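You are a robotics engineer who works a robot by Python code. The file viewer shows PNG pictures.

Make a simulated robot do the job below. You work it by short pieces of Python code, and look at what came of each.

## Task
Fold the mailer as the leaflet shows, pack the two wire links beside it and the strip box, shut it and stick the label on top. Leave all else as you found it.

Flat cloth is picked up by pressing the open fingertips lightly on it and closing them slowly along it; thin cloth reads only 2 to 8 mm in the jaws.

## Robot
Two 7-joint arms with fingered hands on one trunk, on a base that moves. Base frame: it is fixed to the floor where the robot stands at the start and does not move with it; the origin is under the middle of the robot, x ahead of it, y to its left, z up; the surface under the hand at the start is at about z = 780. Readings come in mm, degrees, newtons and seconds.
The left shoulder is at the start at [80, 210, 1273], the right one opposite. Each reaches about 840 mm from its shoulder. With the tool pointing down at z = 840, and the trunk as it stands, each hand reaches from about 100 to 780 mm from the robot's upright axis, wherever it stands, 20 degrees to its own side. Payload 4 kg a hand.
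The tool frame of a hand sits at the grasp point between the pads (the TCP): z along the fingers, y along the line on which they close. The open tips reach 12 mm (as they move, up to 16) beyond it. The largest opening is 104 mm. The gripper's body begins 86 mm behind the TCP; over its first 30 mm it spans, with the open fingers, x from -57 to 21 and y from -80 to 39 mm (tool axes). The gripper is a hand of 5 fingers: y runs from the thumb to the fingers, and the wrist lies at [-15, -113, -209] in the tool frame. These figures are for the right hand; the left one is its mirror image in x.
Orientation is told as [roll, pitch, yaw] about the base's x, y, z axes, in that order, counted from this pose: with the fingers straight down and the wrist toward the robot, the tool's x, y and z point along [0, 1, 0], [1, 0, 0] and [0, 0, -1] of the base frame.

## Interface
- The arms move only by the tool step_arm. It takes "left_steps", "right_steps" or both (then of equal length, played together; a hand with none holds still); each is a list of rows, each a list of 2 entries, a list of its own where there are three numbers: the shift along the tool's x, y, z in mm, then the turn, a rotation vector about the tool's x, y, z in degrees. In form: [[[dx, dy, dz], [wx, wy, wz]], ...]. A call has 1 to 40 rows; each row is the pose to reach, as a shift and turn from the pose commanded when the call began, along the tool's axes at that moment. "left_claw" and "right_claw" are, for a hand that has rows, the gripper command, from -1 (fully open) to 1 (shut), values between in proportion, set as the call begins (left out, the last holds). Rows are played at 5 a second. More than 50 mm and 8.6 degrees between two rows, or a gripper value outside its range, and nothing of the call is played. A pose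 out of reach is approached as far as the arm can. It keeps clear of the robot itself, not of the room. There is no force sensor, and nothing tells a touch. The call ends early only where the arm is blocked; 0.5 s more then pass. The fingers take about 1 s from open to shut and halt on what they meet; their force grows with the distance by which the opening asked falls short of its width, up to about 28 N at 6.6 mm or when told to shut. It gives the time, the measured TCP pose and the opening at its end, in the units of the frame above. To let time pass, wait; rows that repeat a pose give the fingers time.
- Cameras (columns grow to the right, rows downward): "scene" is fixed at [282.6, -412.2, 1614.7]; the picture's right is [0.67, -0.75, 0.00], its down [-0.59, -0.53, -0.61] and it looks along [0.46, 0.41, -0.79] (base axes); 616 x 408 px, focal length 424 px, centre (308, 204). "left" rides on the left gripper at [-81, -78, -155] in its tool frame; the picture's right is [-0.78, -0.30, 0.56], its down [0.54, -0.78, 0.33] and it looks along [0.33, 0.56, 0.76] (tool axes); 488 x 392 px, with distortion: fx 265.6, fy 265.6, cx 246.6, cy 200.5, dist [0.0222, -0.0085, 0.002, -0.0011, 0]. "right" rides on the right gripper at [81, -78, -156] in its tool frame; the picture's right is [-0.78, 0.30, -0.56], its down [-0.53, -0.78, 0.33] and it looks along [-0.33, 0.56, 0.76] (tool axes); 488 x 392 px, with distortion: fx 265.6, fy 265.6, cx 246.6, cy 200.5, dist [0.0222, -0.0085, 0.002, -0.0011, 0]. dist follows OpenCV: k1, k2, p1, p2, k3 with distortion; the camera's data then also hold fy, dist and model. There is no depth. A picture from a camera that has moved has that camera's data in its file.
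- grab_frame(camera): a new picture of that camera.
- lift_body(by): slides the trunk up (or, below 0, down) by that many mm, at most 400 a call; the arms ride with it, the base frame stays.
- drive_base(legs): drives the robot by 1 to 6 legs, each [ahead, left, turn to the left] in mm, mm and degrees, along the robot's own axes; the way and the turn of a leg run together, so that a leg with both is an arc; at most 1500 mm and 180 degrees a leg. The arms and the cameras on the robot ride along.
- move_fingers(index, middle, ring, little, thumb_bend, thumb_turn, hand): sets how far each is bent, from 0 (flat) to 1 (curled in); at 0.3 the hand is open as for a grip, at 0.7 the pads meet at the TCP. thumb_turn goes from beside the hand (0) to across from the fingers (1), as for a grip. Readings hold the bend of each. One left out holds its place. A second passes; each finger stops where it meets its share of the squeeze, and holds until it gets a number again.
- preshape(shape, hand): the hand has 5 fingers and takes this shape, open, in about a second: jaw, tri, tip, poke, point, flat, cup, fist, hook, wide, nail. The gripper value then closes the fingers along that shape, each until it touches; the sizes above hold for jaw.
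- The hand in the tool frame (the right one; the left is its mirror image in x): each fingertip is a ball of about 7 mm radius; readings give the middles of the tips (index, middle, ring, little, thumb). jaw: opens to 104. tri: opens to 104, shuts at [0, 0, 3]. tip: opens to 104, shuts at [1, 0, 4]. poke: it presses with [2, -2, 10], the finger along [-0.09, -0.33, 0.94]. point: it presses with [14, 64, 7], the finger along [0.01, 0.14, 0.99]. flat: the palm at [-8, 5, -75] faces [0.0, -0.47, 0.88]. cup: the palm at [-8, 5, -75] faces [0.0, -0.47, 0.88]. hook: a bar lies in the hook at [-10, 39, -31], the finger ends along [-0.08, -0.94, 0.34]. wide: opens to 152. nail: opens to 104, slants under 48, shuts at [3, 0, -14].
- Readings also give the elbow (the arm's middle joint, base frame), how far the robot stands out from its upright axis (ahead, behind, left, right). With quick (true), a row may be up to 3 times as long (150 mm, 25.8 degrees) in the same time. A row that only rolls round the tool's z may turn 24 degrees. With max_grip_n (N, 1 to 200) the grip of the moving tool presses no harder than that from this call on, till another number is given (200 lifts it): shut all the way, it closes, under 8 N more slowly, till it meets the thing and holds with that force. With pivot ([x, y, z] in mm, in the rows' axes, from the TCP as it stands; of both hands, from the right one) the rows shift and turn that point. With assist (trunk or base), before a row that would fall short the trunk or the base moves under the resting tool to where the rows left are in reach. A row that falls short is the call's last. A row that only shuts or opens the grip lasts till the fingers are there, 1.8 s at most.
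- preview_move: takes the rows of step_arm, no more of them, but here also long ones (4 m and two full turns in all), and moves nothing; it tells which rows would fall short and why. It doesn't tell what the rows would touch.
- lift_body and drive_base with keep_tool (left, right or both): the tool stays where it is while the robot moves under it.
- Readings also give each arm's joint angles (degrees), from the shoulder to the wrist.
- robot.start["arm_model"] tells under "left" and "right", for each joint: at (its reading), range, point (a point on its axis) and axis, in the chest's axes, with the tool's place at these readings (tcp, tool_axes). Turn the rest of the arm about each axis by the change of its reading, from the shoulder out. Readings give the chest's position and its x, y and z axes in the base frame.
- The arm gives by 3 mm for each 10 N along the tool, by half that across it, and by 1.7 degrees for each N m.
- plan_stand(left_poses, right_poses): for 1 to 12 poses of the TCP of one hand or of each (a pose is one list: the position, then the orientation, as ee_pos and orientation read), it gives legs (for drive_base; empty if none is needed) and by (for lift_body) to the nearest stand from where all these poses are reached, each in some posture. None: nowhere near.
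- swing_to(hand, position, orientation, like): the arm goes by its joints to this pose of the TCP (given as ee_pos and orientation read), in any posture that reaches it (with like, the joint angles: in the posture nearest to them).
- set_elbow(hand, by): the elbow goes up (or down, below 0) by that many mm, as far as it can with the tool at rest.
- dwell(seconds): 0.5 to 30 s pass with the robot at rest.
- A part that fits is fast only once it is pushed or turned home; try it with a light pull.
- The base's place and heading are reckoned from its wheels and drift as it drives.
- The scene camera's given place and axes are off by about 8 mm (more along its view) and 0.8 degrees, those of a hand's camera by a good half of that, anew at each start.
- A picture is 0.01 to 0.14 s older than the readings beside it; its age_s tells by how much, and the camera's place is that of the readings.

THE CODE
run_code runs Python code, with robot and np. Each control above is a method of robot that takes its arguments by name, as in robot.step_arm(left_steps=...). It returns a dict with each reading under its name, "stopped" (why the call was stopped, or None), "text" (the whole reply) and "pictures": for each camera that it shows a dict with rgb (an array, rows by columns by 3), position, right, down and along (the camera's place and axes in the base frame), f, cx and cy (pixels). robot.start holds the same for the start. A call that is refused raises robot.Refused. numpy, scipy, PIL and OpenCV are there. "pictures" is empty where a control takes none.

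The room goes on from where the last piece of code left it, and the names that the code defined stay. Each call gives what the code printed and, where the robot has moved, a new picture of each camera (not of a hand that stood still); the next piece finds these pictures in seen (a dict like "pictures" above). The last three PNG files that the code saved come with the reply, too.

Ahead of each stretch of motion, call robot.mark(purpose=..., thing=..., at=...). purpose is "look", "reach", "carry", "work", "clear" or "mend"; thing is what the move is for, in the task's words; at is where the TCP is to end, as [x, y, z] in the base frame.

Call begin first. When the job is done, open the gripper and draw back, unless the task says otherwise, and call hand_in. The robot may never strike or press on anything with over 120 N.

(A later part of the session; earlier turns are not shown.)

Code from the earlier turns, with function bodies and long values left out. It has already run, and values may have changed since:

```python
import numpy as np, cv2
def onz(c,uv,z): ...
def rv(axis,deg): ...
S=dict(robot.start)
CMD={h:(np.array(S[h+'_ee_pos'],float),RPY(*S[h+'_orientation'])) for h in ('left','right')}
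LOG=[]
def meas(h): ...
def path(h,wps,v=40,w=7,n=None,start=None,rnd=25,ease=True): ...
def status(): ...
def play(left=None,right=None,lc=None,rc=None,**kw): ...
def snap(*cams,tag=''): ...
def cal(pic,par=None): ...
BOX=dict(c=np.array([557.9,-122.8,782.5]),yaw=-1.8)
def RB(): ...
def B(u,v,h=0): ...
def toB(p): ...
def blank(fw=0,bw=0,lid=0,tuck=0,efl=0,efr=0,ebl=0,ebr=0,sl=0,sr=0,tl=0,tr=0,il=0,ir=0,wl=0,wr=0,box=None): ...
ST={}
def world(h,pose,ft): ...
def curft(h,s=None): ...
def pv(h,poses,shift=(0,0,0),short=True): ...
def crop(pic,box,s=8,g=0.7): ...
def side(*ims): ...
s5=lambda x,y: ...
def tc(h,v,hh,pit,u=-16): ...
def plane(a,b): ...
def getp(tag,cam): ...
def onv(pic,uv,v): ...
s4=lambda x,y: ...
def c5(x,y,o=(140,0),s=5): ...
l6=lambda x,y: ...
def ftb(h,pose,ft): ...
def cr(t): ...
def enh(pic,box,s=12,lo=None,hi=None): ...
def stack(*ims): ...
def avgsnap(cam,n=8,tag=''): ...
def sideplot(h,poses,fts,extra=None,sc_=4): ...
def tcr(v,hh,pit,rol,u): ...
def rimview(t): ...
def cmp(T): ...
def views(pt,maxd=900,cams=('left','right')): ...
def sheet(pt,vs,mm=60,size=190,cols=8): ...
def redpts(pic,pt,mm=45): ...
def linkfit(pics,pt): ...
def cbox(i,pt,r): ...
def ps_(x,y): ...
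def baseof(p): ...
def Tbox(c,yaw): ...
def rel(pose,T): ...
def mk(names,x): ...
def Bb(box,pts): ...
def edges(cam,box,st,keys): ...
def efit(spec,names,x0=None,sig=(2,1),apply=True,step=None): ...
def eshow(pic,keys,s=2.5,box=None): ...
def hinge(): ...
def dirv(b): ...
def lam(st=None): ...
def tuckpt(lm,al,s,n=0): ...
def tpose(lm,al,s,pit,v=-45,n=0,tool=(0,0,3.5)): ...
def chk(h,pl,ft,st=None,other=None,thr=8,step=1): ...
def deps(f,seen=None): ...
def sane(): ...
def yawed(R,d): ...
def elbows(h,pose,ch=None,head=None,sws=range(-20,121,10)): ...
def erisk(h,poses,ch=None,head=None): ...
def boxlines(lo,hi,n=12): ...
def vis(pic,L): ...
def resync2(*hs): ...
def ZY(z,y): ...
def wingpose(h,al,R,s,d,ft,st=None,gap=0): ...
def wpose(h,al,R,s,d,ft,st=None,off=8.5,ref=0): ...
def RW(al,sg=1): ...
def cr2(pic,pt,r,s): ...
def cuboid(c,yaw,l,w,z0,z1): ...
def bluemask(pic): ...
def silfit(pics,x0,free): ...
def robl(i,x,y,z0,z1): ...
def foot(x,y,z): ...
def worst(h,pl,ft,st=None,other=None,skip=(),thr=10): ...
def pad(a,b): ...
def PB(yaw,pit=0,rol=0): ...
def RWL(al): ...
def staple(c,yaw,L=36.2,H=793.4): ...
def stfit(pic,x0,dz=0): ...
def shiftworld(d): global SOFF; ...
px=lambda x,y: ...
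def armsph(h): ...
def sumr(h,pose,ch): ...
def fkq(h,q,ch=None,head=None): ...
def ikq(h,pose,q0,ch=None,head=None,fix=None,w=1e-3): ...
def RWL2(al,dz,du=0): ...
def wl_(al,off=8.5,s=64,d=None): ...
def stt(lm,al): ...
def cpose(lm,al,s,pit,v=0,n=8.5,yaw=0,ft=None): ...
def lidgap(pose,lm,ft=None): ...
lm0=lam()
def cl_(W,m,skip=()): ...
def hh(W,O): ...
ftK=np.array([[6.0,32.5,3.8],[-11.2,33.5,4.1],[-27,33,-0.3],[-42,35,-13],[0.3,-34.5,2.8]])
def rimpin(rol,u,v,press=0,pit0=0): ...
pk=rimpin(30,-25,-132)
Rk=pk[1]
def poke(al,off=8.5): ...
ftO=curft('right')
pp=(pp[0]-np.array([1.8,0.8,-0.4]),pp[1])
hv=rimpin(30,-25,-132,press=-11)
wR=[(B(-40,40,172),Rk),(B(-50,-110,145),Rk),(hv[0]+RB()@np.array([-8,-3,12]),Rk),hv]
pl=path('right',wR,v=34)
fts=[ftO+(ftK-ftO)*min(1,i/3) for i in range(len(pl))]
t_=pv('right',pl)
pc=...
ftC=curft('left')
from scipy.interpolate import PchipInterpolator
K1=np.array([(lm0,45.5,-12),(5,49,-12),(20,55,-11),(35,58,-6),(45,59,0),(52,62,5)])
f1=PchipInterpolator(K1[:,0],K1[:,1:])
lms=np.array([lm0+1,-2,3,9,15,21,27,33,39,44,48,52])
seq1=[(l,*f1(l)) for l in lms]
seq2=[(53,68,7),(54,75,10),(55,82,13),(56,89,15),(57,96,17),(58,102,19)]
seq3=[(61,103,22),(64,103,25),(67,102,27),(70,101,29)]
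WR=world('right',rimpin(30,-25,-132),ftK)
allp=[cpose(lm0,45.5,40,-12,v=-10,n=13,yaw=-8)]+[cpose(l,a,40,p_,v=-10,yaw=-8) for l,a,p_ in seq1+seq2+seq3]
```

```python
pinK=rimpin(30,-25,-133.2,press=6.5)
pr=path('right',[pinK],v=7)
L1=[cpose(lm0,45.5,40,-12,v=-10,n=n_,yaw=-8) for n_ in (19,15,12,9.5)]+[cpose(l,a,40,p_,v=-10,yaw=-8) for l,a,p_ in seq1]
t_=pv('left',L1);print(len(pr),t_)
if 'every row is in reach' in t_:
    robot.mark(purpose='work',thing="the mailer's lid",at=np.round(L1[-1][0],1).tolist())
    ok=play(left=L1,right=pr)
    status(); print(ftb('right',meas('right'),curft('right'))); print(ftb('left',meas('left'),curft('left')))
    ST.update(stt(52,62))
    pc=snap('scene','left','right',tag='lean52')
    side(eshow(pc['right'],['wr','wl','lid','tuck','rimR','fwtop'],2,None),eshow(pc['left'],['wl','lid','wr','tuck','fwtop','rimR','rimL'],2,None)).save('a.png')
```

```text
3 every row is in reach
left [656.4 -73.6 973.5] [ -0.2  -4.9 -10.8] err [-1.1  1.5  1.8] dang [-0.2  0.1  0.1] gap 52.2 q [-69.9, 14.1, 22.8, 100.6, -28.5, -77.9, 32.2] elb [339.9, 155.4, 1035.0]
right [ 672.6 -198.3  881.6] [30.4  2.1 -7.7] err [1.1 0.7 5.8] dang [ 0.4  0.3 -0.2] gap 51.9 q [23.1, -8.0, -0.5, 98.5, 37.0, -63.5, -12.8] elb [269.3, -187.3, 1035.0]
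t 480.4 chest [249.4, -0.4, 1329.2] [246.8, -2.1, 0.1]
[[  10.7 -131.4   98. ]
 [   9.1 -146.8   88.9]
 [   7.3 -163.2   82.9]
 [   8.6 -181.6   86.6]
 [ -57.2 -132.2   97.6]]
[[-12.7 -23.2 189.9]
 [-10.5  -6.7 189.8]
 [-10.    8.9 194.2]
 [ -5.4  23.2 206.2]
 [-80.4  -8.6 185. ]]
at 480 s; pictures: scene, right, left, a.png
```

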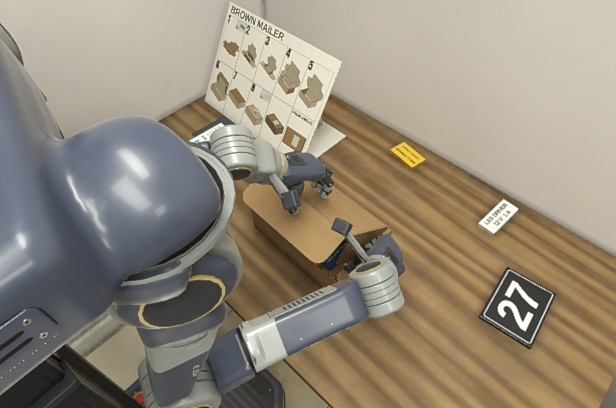

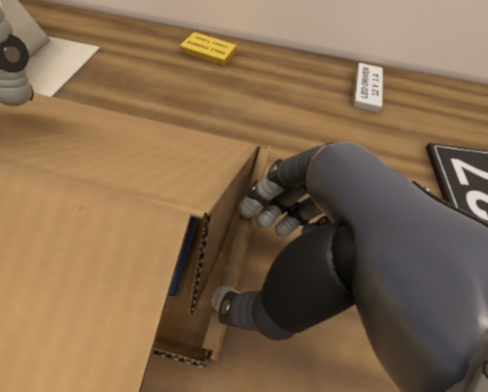

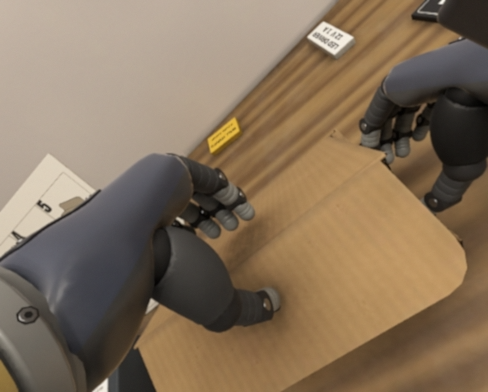

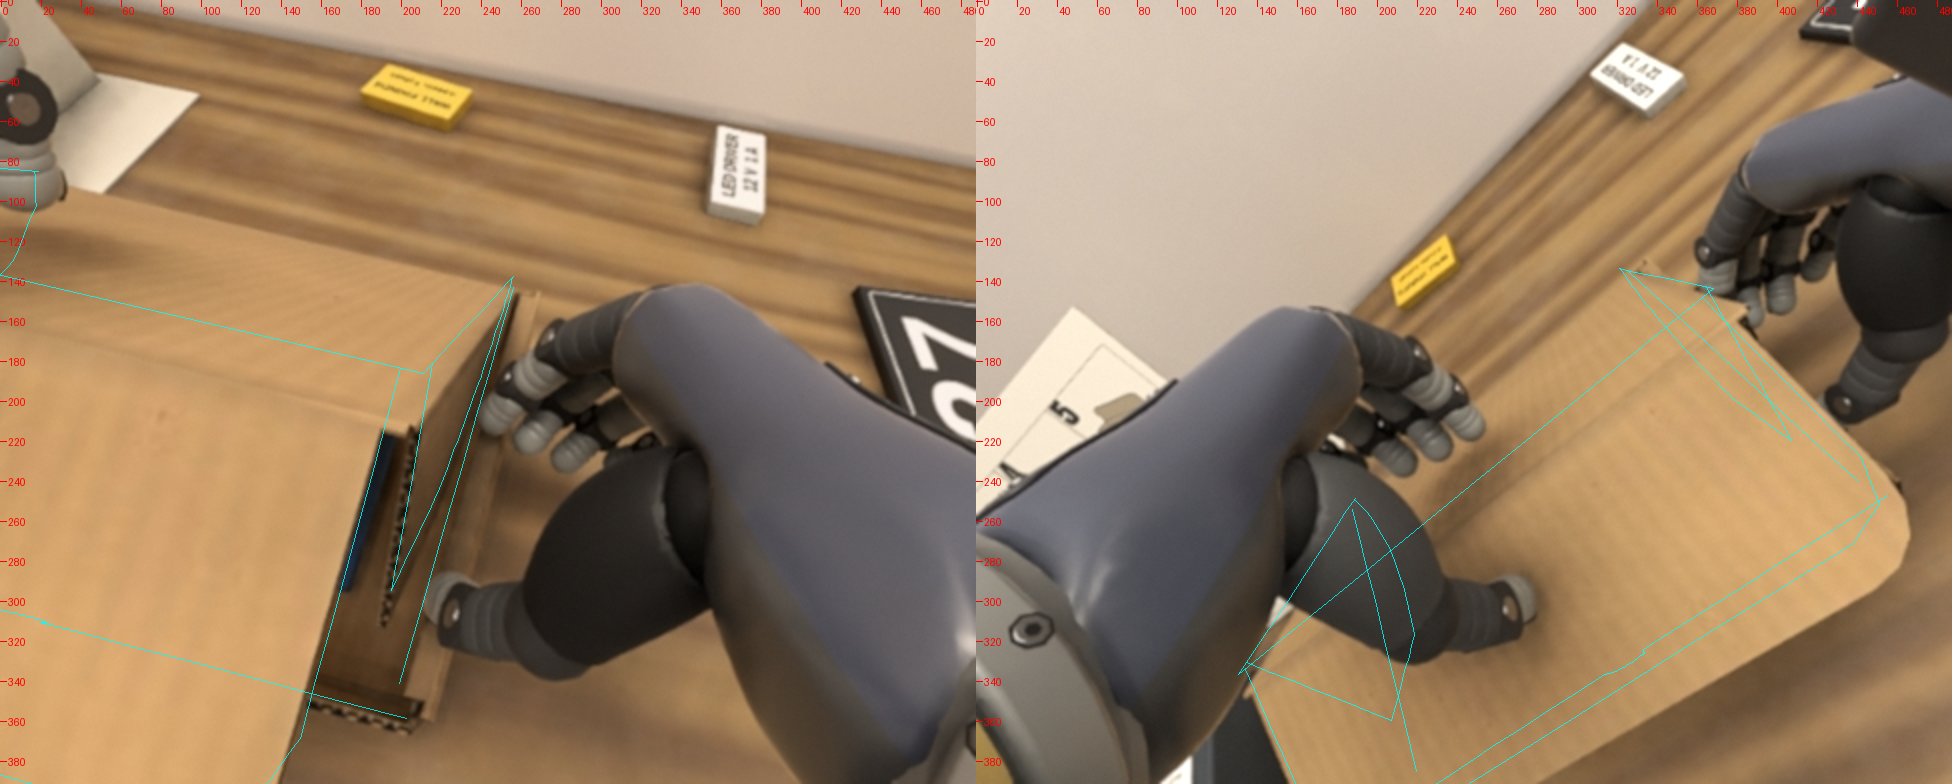

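```python
sane()
ST.update(bw=90,lid=53,tuck=56)
efit([(pc['right'],['wr','lid','tuck']),(pc['left'],['lid','tuck']),(pc['scene'],['lid','tuck'])],['bw','lid','tuck'],sig=(3,2,1))
efit([(pc['right'],['wr','lid','tuck']),(pc['left'],['lid','tuck']),(pc['scene'],['lid','tuck'])],['x','y','yaw','bw','lid','tuck','wr'],apply=False)
side(eshow(pc['right'],['wr','lid','tuck','rimR','fwtop'],2,None),eshow(pc['left'],['lid','tuck','rimR'],2,None)).save('a.png')
side(eshow(pc['scene'],['lid','tuck','wr'],5,(230,150,410,300)),crop(pc['scene'],(230,150,410,300),5)).save('b.png')
def onT(h='left',j=4):
    f=ftb(h,meas(h),curft(h))[j][[0,2]];lm=lam();q=f-tuckpt(lm,ST['tuck'],0);b=lm+ST['tuck']
    return np.round([q@dirv(b),q@dirv(b-90)],1)
print(lam(),onT(),lidgap(meas('left'),lam(),curft('left')))
```

```text
[702.8 -62.8 782.5] -2.9 {'bw': np.float64(92.6), 'lid': np.float64(49.6), 'tuck': np.float64(62.7)} score 392.1
[704.  -63.9 782.5] -3.2 {'bw': np.float64(92.8), 'lid': np.float64(49.9), 'tuck': np.float64(62.9), 'wr': np.float64(95.7)} score 420.5
52.20376873675837 [29.6  6.7] (np.float64(13.6), np.float64(135.0))
at 480 s; pictures: a.png, b.png
```

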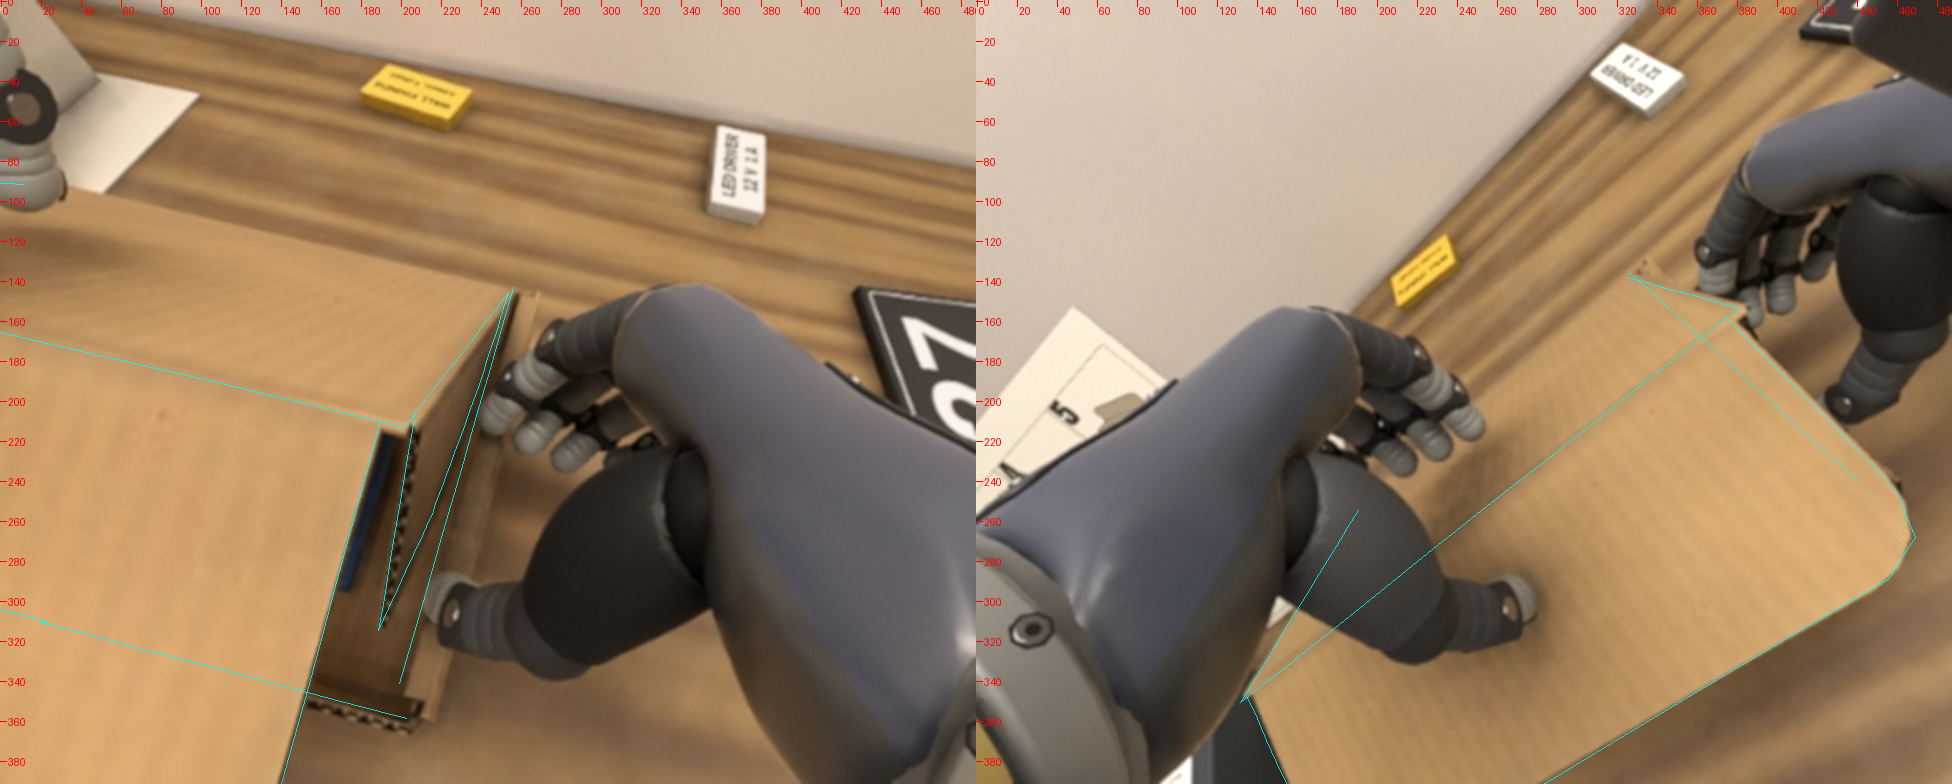

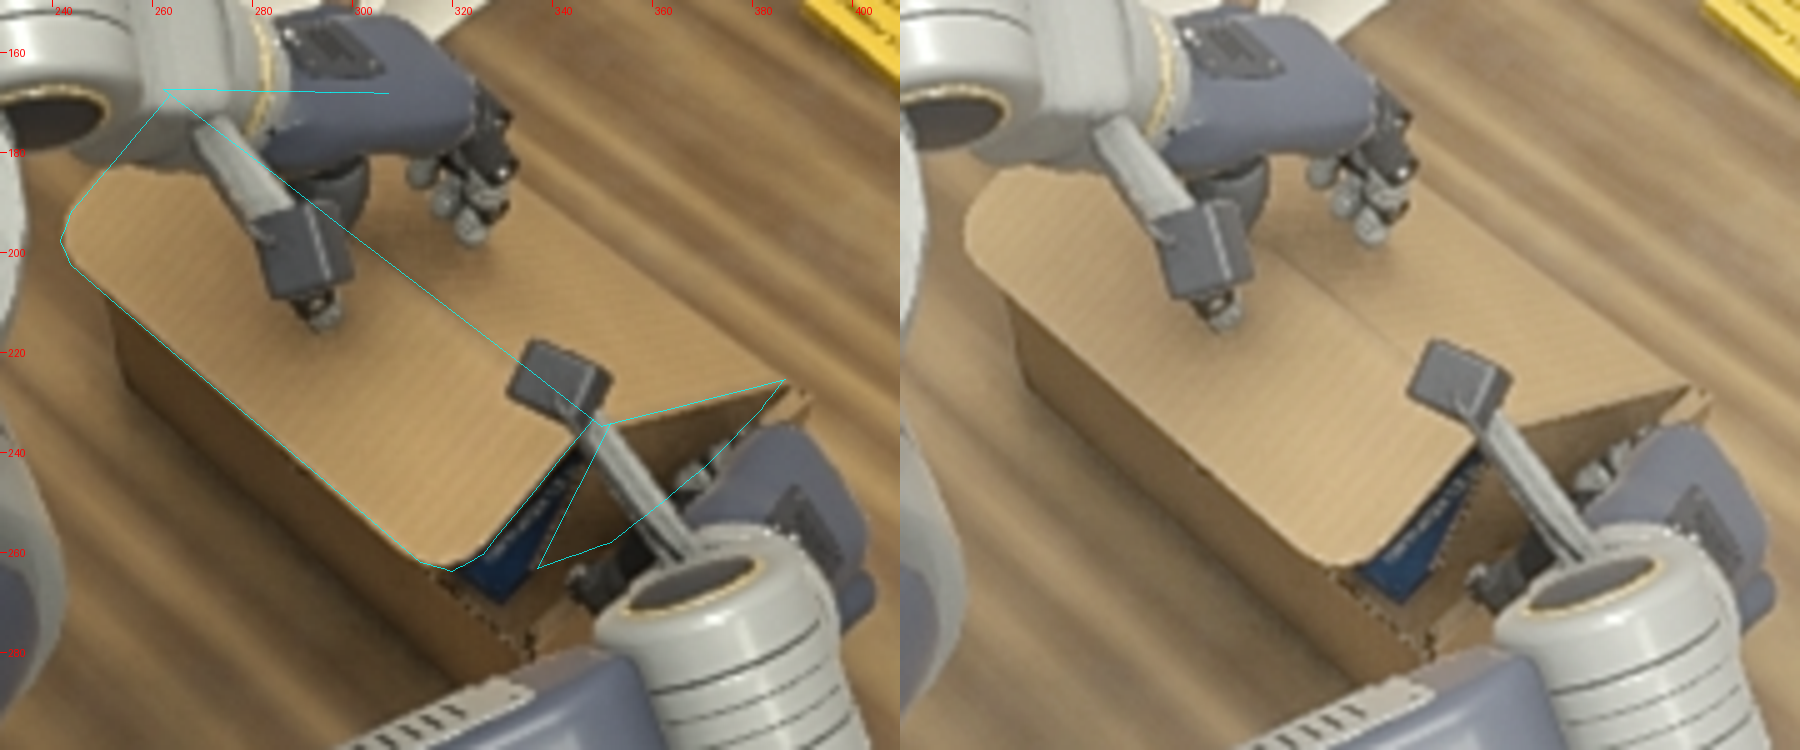

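```python
def cp2(bw,lm,al,s,pit,n=6.7,v=-8.6):
    sv=ST['bw'];ST['bw']=bw
    try:
        ps=cpose(lm,al,s,pit,v=v,n=n,yaw=-8);g=lidgap(ps,lm)[0];tp=tuckpt(lm,al,80)
    finally: ST['bw']=sv
    return ps,g,tp
ftC=curft('left');print(S['left_fingertips'])
base_=cp2(ST['bw'],lam(),ST['tuck'],29.6,5)[0]
eL=CMD['left'][0]-base_[0];print(np.round(eL,1))
sq=[(91,52.7,66,29.2,4),(89,53.2,70,28.7,3),(87.5,53.7,74,28.2,2),(86,54.2,78,27.7,2)]
L2=[]
for x in sq:
    ps,g,tp=cp2(*x);L2.append((ps[0]+eL,ps[1]));print(x,g,np.round(tp),np.round(toB(ps[0]),1))
t_=pv('left',L2);print(t_)
if 'every row is in reach' in t_:
    robot.mark(purpose='work',thing="the mailer's tuck flap",at=np.round(L2[-1][0],1).tolist())
    ok=play(left=L2,right=path('right',[rimpin(30,-25,-133.2,press=8)],n=2))
    status(); print(ftb('right',meas('right'),curft('right'))[[0,4]],S['left_fingertips'])
    pc=snap('scene','left','right',tag='tuck78')
    ST.update(bw=87,lid=57,tuck=78)
    SP=lambda:[(pc['right'],['wr','lid','tuck']),(pc['left'],['lid','tuck']),(pc['scene'],['lid','tuck'])]
    efit(SP(),['bw','lid','tuck'],sig=(4,2,1))
    print(lam(),onT(),lidgap(meas('left'),lam(),curft('left')),tuckpt(lam(),ST['tuck'],80))
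    side(eshow(pc['right'],['wr','lid','tuck','rimR','fwtop'],2,None),eshow(pc['left'],['lid','tuck','rimR','fwtop'],2,None)).save('a.png')
```

```text
[[-5.4, 33.9, 4.0], [11.2, 33.9, 4.1], [26.7, 32.6, -0.5], [41.5, 36.2, -12.3], [-0.3, -35.3, 3.0]]
[ 1.1 -1.5 -1.8]
(91, 52.7, 66, 29.2, 4) 11.6 [-119.  152.] [-43.2 -13.2 187.6]
(89, 53.2, 70, 28.7, 3) 9.5 [-114.  145.] [-39.8 -13.2 183.9]
(87.5, 53.7, 74, 28.2, 2) 7.5 [-109.  139.] [-37.  -13.2 180.2]
(86, 54.2, 78, 27.7, 2) 6.6 [-103.  133.] [-34.1 -13.2 177.1]
every row is in reach
left [665.6 -75.1 959.7] [ -0.2  -2.  -11.1] err [-3.5  0.6  1.9] dang [-0.2  0.  -0.2] gap 53.2 q [-67.6, 16.5, 23.8, 96.4, -26.3, -77.4, 29.5] elb [345.6, 142.3, 1037.3]
right [ 671.1 -200.1  881.1] [30.4  2.1 -7.7] err [-0.4 -1.1  6.8] dang [ 0.4  0.3 -0.2] gap 51.9 q [23.1, -7.9, -0.4, 98.4, 37.0, -63.5, -12.9] elb [276.3, -185.2, 1037.5]
t 481.7 chest [248.7, 0.2, 1329.7] [246.8, -2.1, 0.1]
[[   9.2 -133.3   97.5]
 [ -58.6 -134.    97.1]] [[-5.4, 33.9, 4.0], [11.2, 33.9, 4.1], [26.7, 32.6, -0.5], [41.5, 36.2, -12.3], [-0.9, -36.3, 2.8]]
[702.8 -62.8 782.5] -2.9 {'bw': np.float64(88.0), 'lid': np.float64(55.6), 'tuck': np.float64(72.4)} score 418.0
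53.59848018771905 [30.3  3.4] (np.float64(5.6), np.float64(124.0)) [-110.69  141.08]
at 482 s; pictures: scene, left, a.png
```

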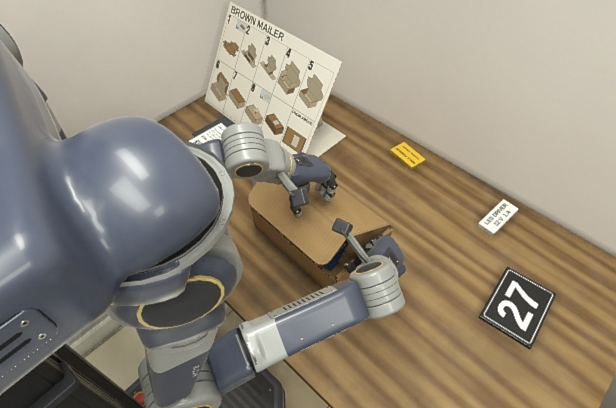

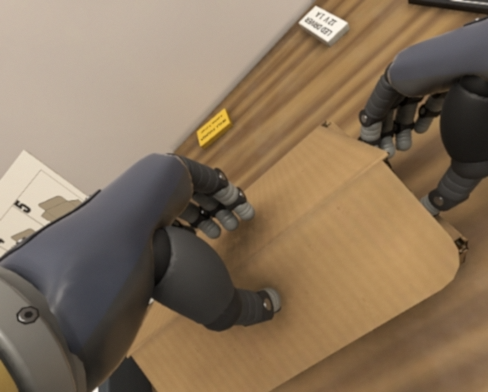

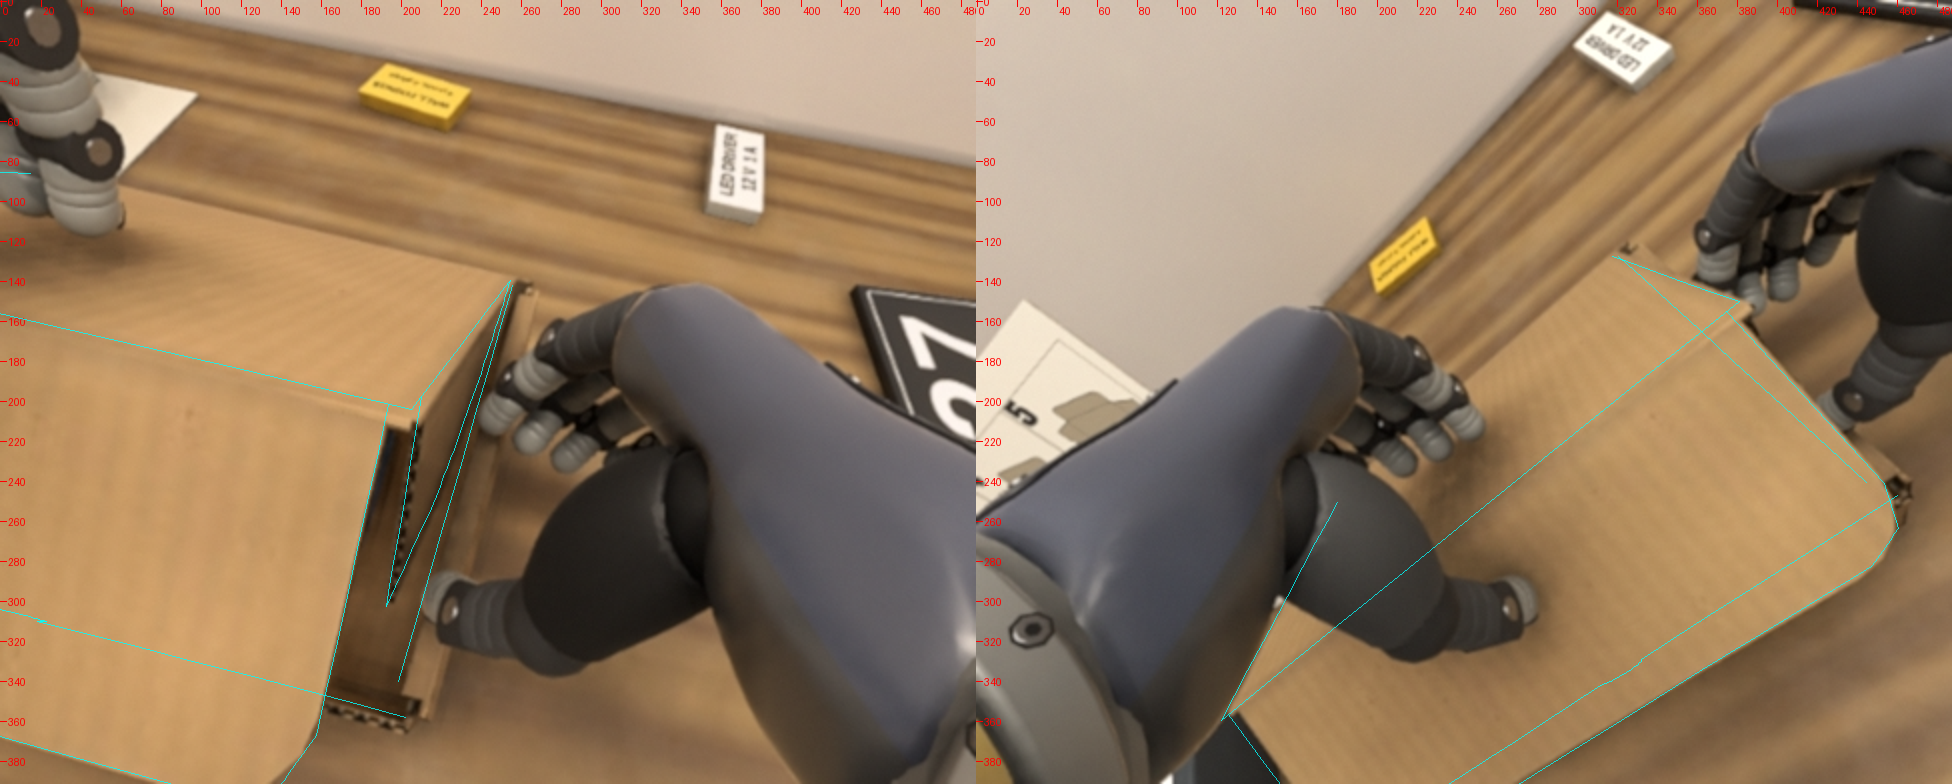

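```python
def multi(starts,names=('bw','lid','tuck'),sig=(1.5,1)):
    sv=dict(ST)
    for s_ in starts:
        ST.update(sv);ST.update(bw=s_[0],lid=s_[1]-(s_[0]-90),tuck=s_[2])
        efit(SP(),list(names),sig=sig);print('    lean',round(lam(),1),'thumb s,n',onT(),'tip',np.round(tuckpt(lam(),ST['tuck'],80),1),'crease',np.round(tuckpt(lam(),0,0),1))
multi([(88,56,72),(90,55,74),(86,57,70),(89,55.5,73)])
side(eshow(pc['right'],['wr','lid','tuck','rimR','fwtop'],4,(100,120,300,392)),crop(pc['right'],(100,120,300,392),4)).save('a.png')
```

```text
[702.8 -62.8 782.5] -2.9 {'bw': np.float64(86.2), 'lid': np.float64(58.2), 'tuck': np.float64(70.0)} score 416.9
    lean 54.4 thumb s,n [30.2  5.1] tip [-110.7  140.8] crease [-44.7 186. ]
[702.8 -62.8 782.5] -2.9 {'bw': np.float64(88.0), 'lid': np.float64(55.6), 'tuck': np.float64(72.4)} score 418.0
    lean 53.6 thumb s,n [30.3  3.4] tip [-110.7  141.1] crease [-46.  188.2]
[702.8 -62.8 782.5] -2.9 {'bw': np.float64(87.9), 'lid': np.float64(55.7), 'tuck': np.float64(72.4)} score 418.0
    lean 53.6 thumb s,n [30.3  3.4] tip [-110.7  141.1] crease [-46.  188.1]
[702.8 -62.8 782.5] -2.9 {'bw': np.float64(86.7), 'lid': np.float64(57.4), 'tuck': np.float64(70.7)} score 415.3
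    lean 54.1 thumb s,n [30.5  4.4] tip [-110.6  141.2] crease [-44.9 186.9]
at 482 s; pictures: a.png
```

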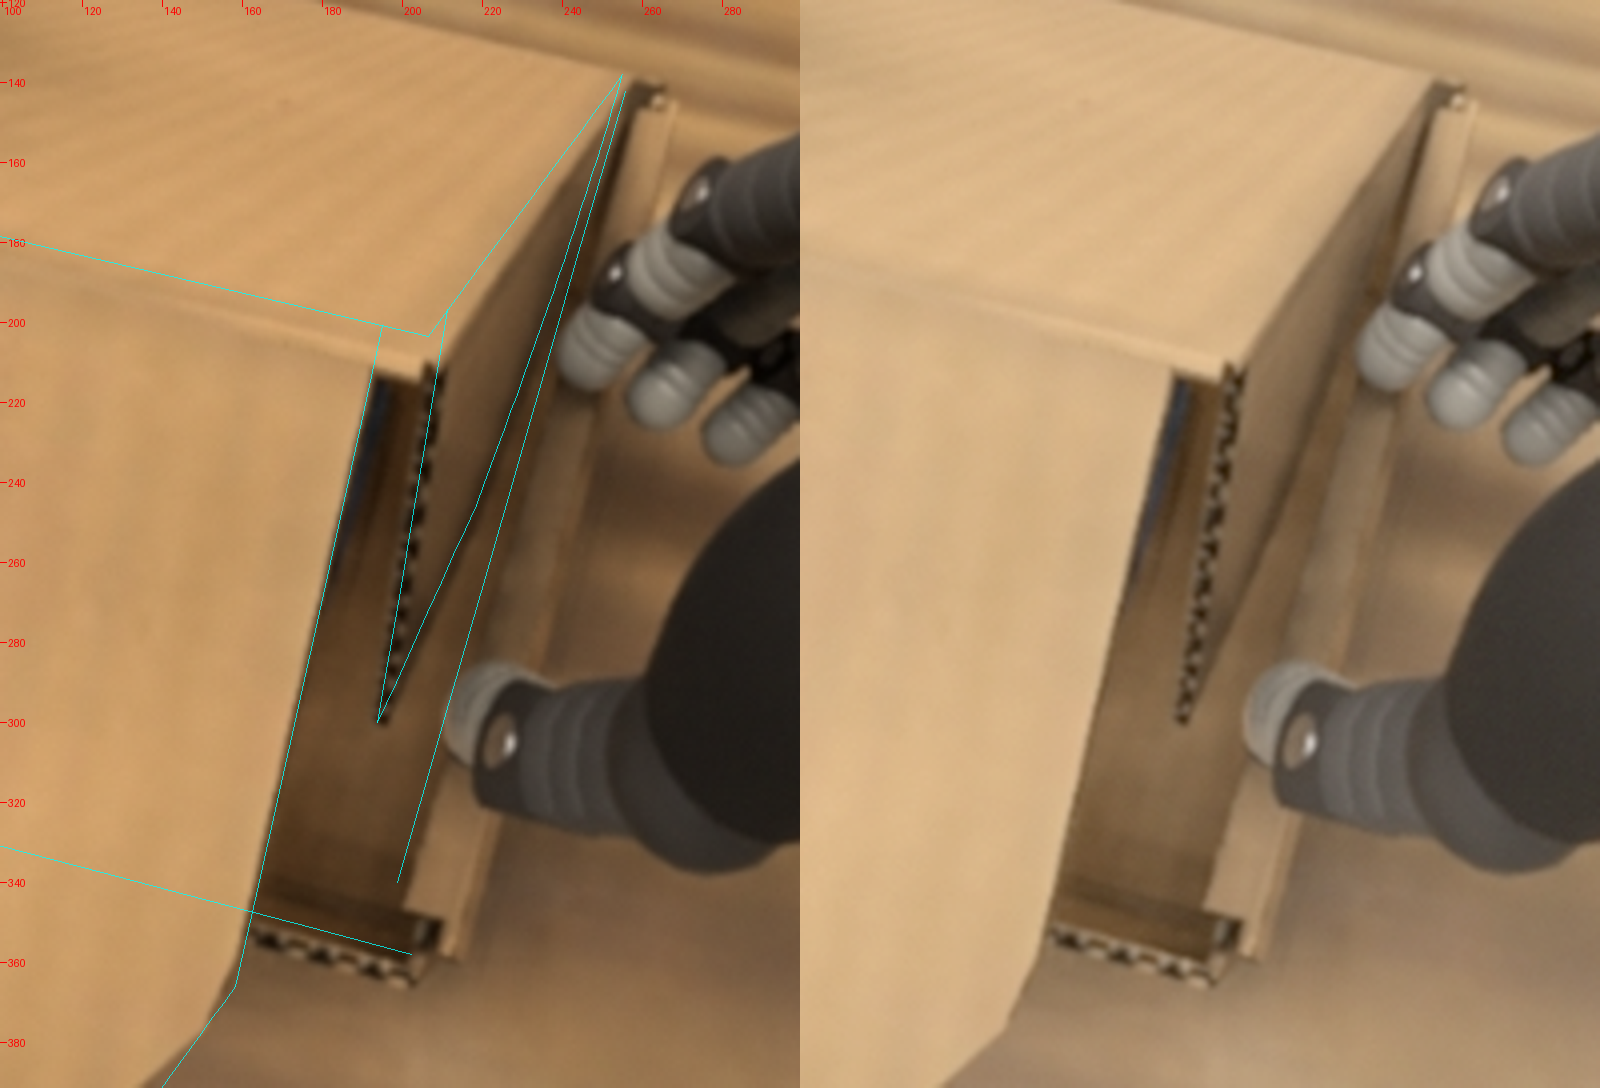

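```python
ST.update(bw=86.5,lid=57.7,tuck=70.5)
ftC=curft('left');s0,n0=onT();print(s0,n0)
base_=cp2(ST['bw'],lam(),ST['tuck'],s0,2,n=n0)[0]
eL=CMD['left'][0]-base_[0];print(np.round(eL,1))
sq=[(86,54.7,75,29.7,2),(85.4,55.2,80,29.1,2),(85.4,55.7,85,28.5,2.5),(85.4,56.2,90,27.9,3),(85.4,56.7,94,27.4,3.5),(85.4,57.2,97.5,27,4)]
L2=[]
for x in sq:
    ps,g,tp=cp2(*x,n=n0);L2.append((ps[0]+eL,ps[1]));print(x,g,np.round(tp),np.round(toB(ps[0]),1))
t_=pv('left',L2);print(t_)
if 'every row is in reach' in t_:
    ok=play(left=L2)
    status(); print(ftb('right',meas('right'),curft('right'))[[0,4]],S['left_fingertips'])
    pc=snap('scene','left','right',tag='tuck97')
    multi([(85.4,57,96),(85.4,56,90)],names=('lid','tuck'),sig=(3,1.5,1))
    side(eshow(pc['right'],['wr','lid','tuck','rimR','fwtop'],2,None),eshow(pc['left'],['lid','tuck','rimR','fwtop'],2,None)).save('a.png')
```

```text
30.5 4.7
[ 3.4 -2.  -1.9]
(86, 54.7, 75, 29.7, 2) 4.9 [-106.  134.] [-34.7 -12.7 174.1]
(85.4, 55.2, 80, 29.1, 2) 4.0 [-101.  127.] [-32.6 -12.7 170.8]
(85.4, 55.7, 85, 28.5, 2.5) 3.9 [-96. 121.] [-31.4 -12.7 168.2]
(85.4, 56.2, 90, 27.9, 3) 4.0 [-91. 115.] [-30.  -12.7 165.8]
(85.4, 56.7, 94, 27.4, 3.5) 4.2 [-86. 111.] [-28.9 -12.7 163.9]
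(85.4, 57.2, 97.5, 27, 4) 4.5 [-82. 107.] [-28.  -12.7 162.1]
every row is in reach
left [676.1 -74.3 943.5] [  0.2  -3.7 -11.1] err [-1.5  1.8  0.7] dang [ 0.3  0.3 -0.2] gap 51.0 q [-67.1, 15.2, 23.7, 93.8, -27.3, -72.5, 31.1] elb [344.1, 151.1, 1035.8]
right [ 672.4 -199.3  878.8] [30.3  1.  -7.6] err [ 0.9 -0.3  4.5] dang [ 0.2 -0.7 -0.1] gap 52.8 q [23.2, -8.4, -0.3, 98.2, 37.9, -62.2, -14.4] elb [268.3, -183.7, 1036.0]
t 483.4 chest [249.6, -0.8, 1329.7] [246.9, -2.1, 0.1]
[[  10.4 -133.9   94.8]
 [ -57.3 -133.2   94.1]] [[-5.4, 33.9, 4.0], [11.2, 33.9, 4.1], [26.7, 32.6, -0.5], [41.5, 36.2, -12.3], [0.3, -33.2, 2.9]]
[702.8 -62.8 782.5] -2.9 {'lid': np.float64(65.2), 'tuck': np.float64(91.3)} score 270.5
    lean 60.6 thumb s,n [15.6 -2.1] tip [-90.9 100.3] crease [-53.1 170.8]
[702.8 -62.8 782.5] -2.9 {'lid': np.float64(65.2), 'tuck': np.float64(90.0)} score 270.3
    lean 60.6 thumb s,n [15.5 -2.5] tip [-92.5 101.1] crease [-53.2 170.7]
at 483 s; pictures: scene, left, a.png
```

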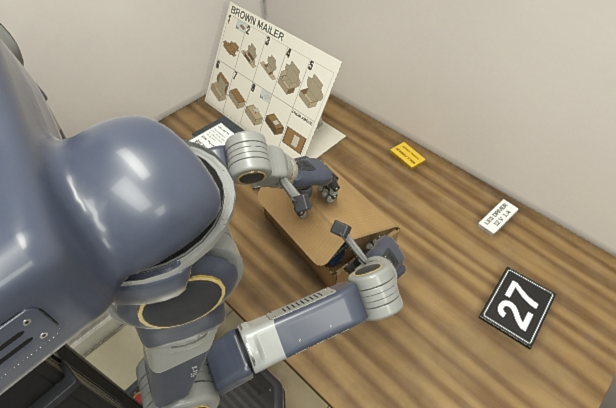

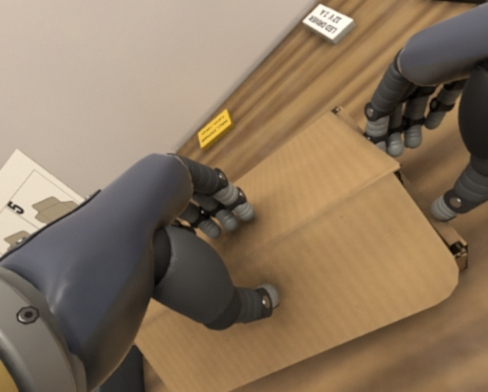

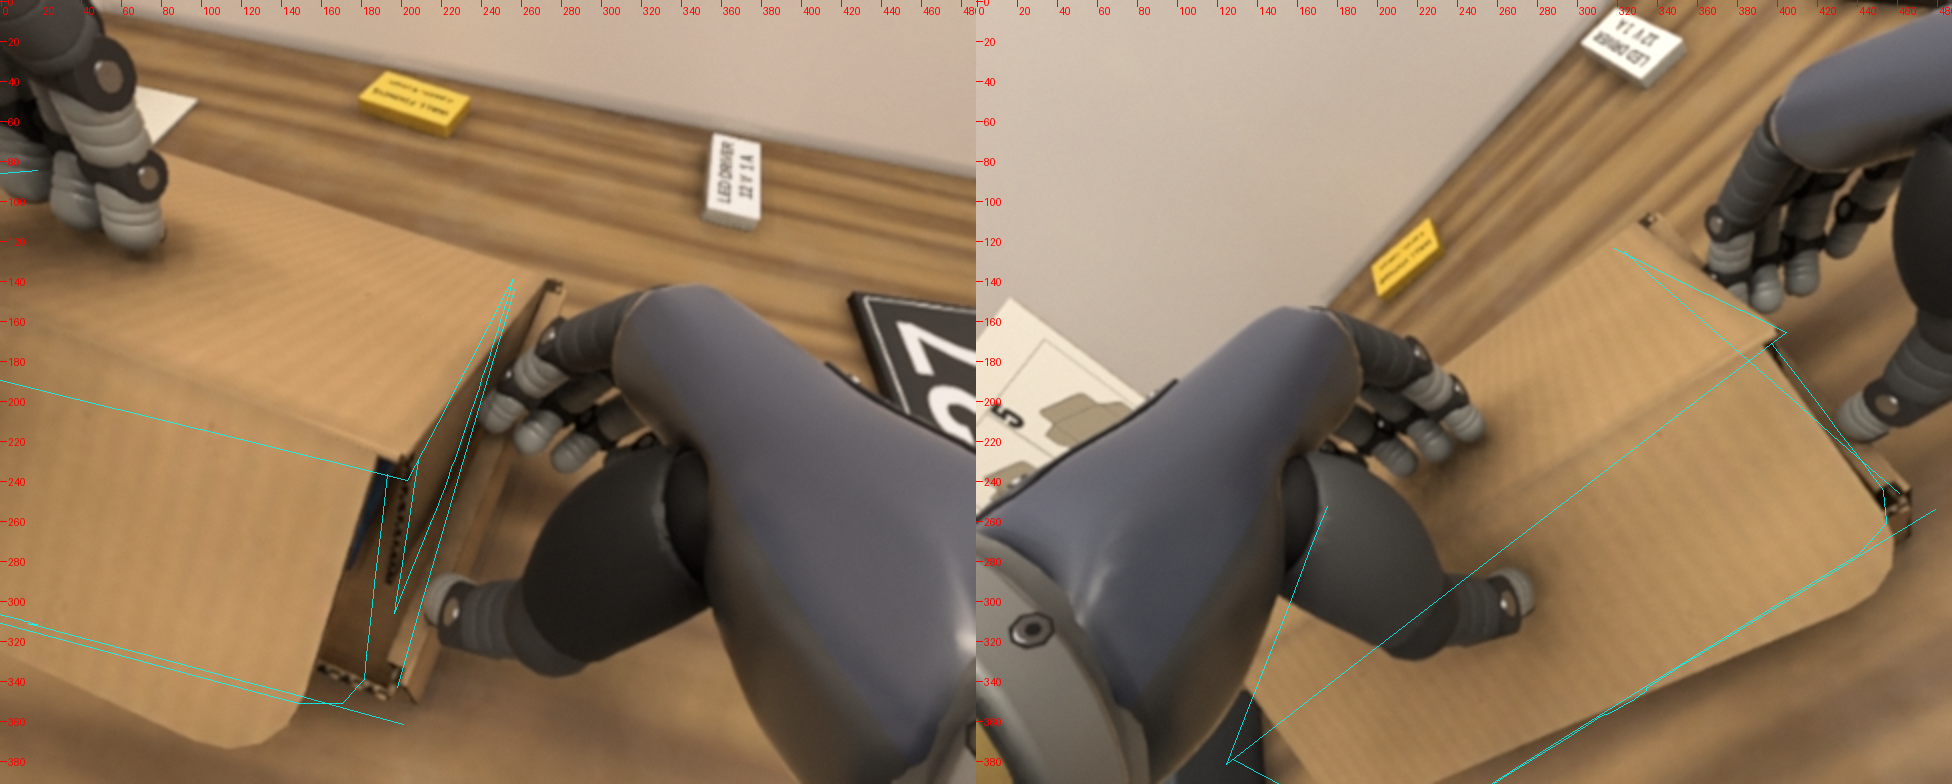

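```python
sane()
BOX['c']=np.array([716.,-66,782.5]);BOX['yaw']=-11
ST.update(bw=87,lid=61,tuck=72)
SP=lambda:[(pc['right'],['wr','lid','tuck']),(pc['left'],['lid','tuck']),(pc['scene'],['lid','tuck','outF'])]
efit(SP(),['x','y','yaw','lid','tuck'],sig=(5,3,1.5))
efit(SP(),['x','y','yaw','bw','lid','tuck'],sig=(1.5,1))
print('lean',round(lam(),1),'thumb s,n',onT(),'tip',np.round(tuckpt(lam(),ST['tuck'],80),1),lidgap(meas('left'),lam(),curft('left')))
print(ftb('right',meas('right'),curft('right')),S['right_fingertips'])
side(eshow(pc['right'],['wr','lid','tuck','rimR','fwtop'],2,None),eshow(pc['left'],['lid','tuck','rimR','fwtop'],2,None)).save('a.png')
side(eshow(pc['scene'],['lid','tuck','wr','outF'],5,(240,160,420,310)),crop(pc['scene'],(240,160,420,310),5)).save('b.png')
```

```text
[729.9 -70.  782.5] -10.8 {'lid': np.float64(65.7), 'tuck': np.float64(66.3)} score 538.9
[734.4 -70.8 782.5] -10.6 {'bw': np.float64(91.0), 'lid': np.float64(61.3), 'tuck': np.float64(67.8)} score 502.8
lean 62.3 thumb s,n [26.3  8.3] tip [-125.4  115.1] (np.float64(4.2), np.float64(128.0))
[[  -4.3 -129.3   94.8]
 [  -3.6 -143.1   86.8]
 [  -3.  -159.6   80.7]
 [   0.7 -177.7   84.6]
 [ -71.5 -137.7   94.1]] [[5.3, 33.4, 4.2], [-10.7, 33.5, 4.1], [-28.0, 33.3, 1.0], [-41.8, 36.0, -11.6], [0.2, -34.1, 3.3]]
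at 483 s; pictures: a.png, b.png
```

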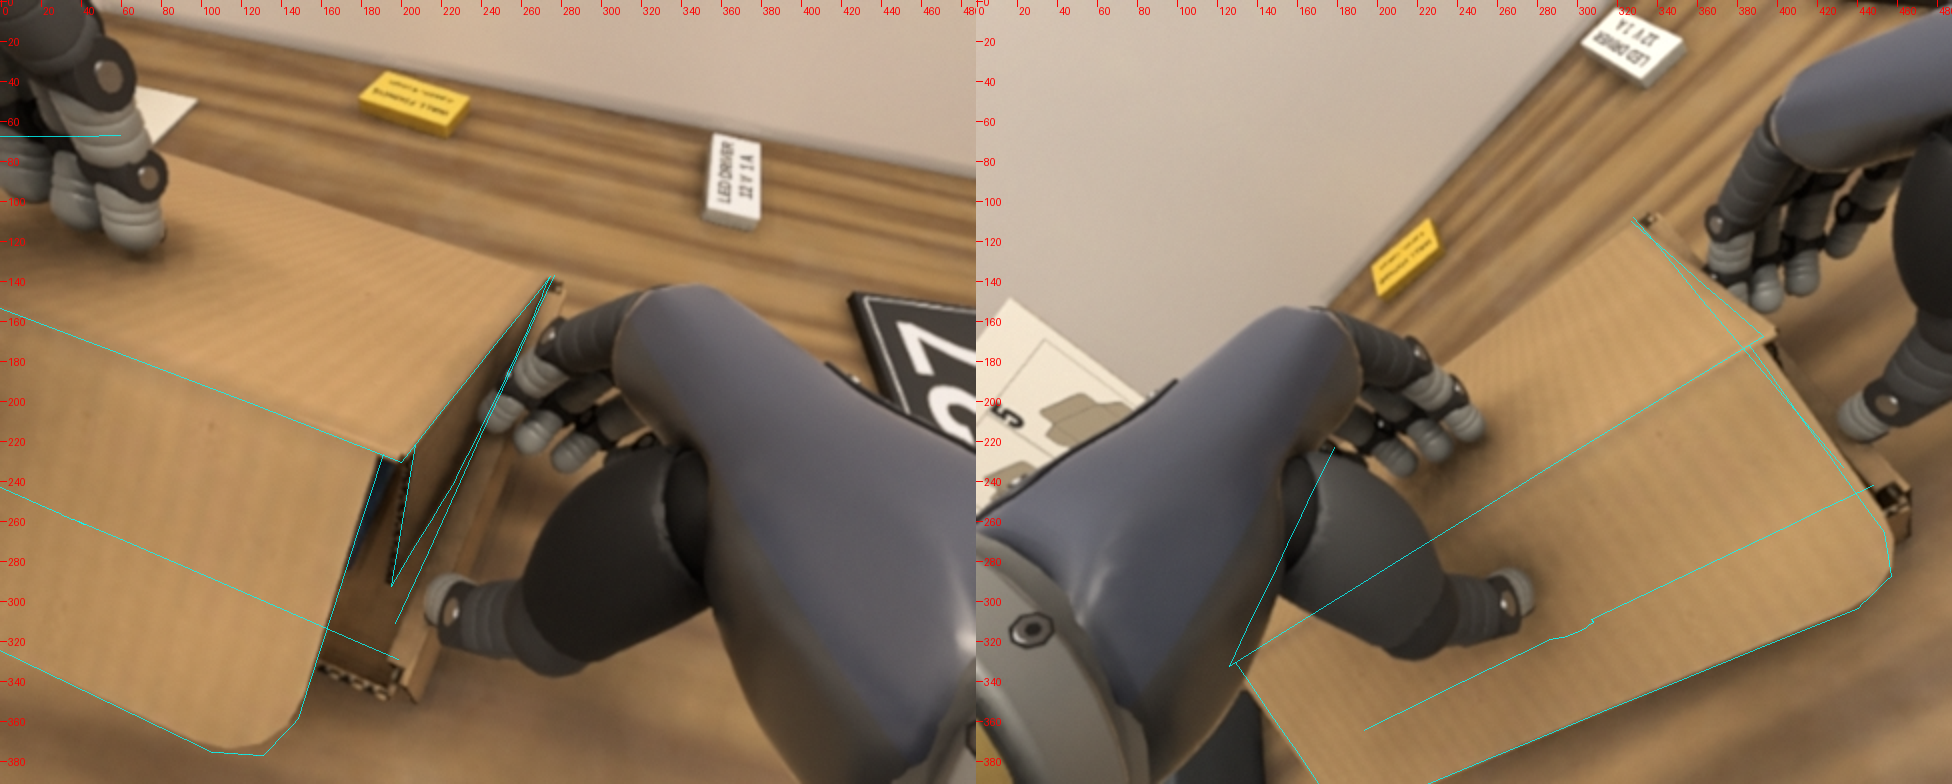

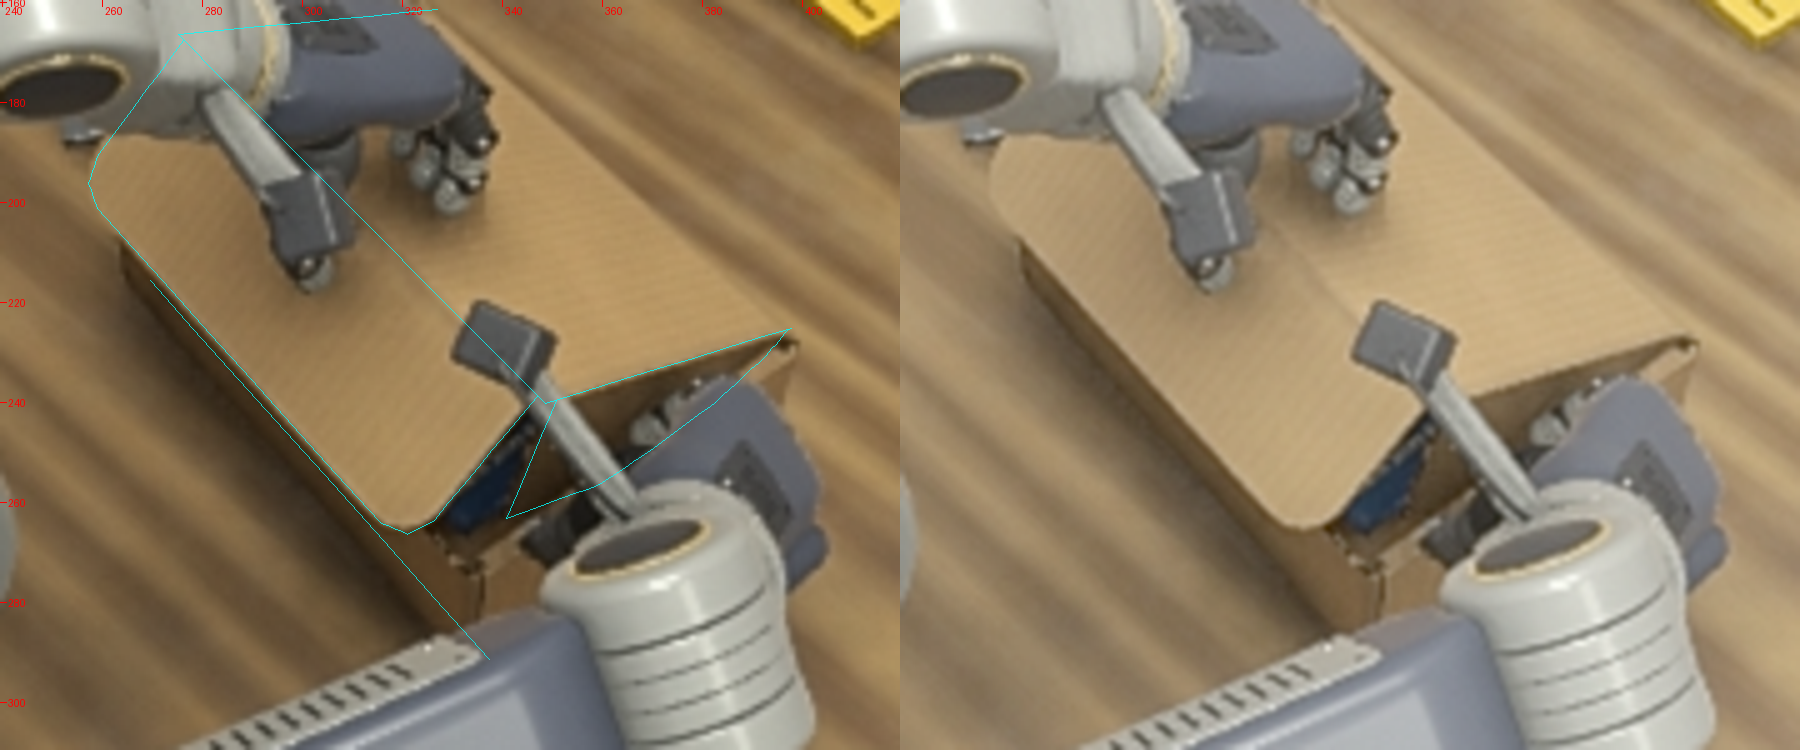

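```python
BOX['c']=np.array([727.,-69.5,782.5]);BOX['yaw']=-10.7
ST.update(bw=85.4,lid=67,tuck=66)
c=cal(pc['right'])
print('front wall right top corner',np.round(toB(onz(c,(193,346),868.5)),1),' before slip it read',end=' ')
old=[p for p in LOG if p['tag']=='tuck78' and p['cam']=='right'][-1]
q_=onz(cal(old),(203,364),868.5)-np.array([702.8,-62.8,782.5]);print(np.round(rv([0,0,1],2.9)@q_,1))
for nm,uv,uv0,z in (('rim front outer corner',(206,350),(213,359),874),('rim rear outer corner',(282,145),(269,145),874)):
    q_=onz(cal(old),uv0,z)-np.array([702.8,-62.8,782.5]);print(nm,np.round(toB(onz(c,uv,z)),1),np.round(rv([0,0,1],2.9)@q_,1))
efit(SP(),['y','yaw','lid','tuck'],sig=(2,1))
print('lean',round(lam(),1),'thumb s,n',onT(),'tip',np.round(tuckpt(lam(),ST['tuck'],80),1),lidgap(meas('left'),lam(),curft('left')),ftb('left',meas('left'),curft('left')))
side(eshow(pc['right'],['wr','lid','tuck','rimR','fwtop'],4,(100,120,300,392)),crop(pc['right'],(100,120,300,392),4)).save('a.png')
```

```text
front wall right top corner [ -92.6 -128.7   86. ]  before slip it read [ -93.8 -129.    86. ]
rim front outer corner [ -91.9 -137.1   91.5] [ -90.2 -134.2   91.5]
rim rear outer corner [  83.3 -130.7   91.5] [  83.4 -135.7   91.5]
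[727.  -69.6 782.5] -10.9 {'lid': np.float64(66.8), 'tuck': np.float64(66.9)} score 479.5
lean 62.2 thumb s,n [27.4  8.5] tip [-117.5  116.2] (np.float64(3.7), np.float64(129.0)) [[-15.  -19.8 159.2]
 [-15.   -3.2 159.1]
 [-16.5  12.3 163.7]
 [-13.6  27.1 175.8]
 [-82.  -13.8 156. ]]
at 483 s; pictures: a.png
```

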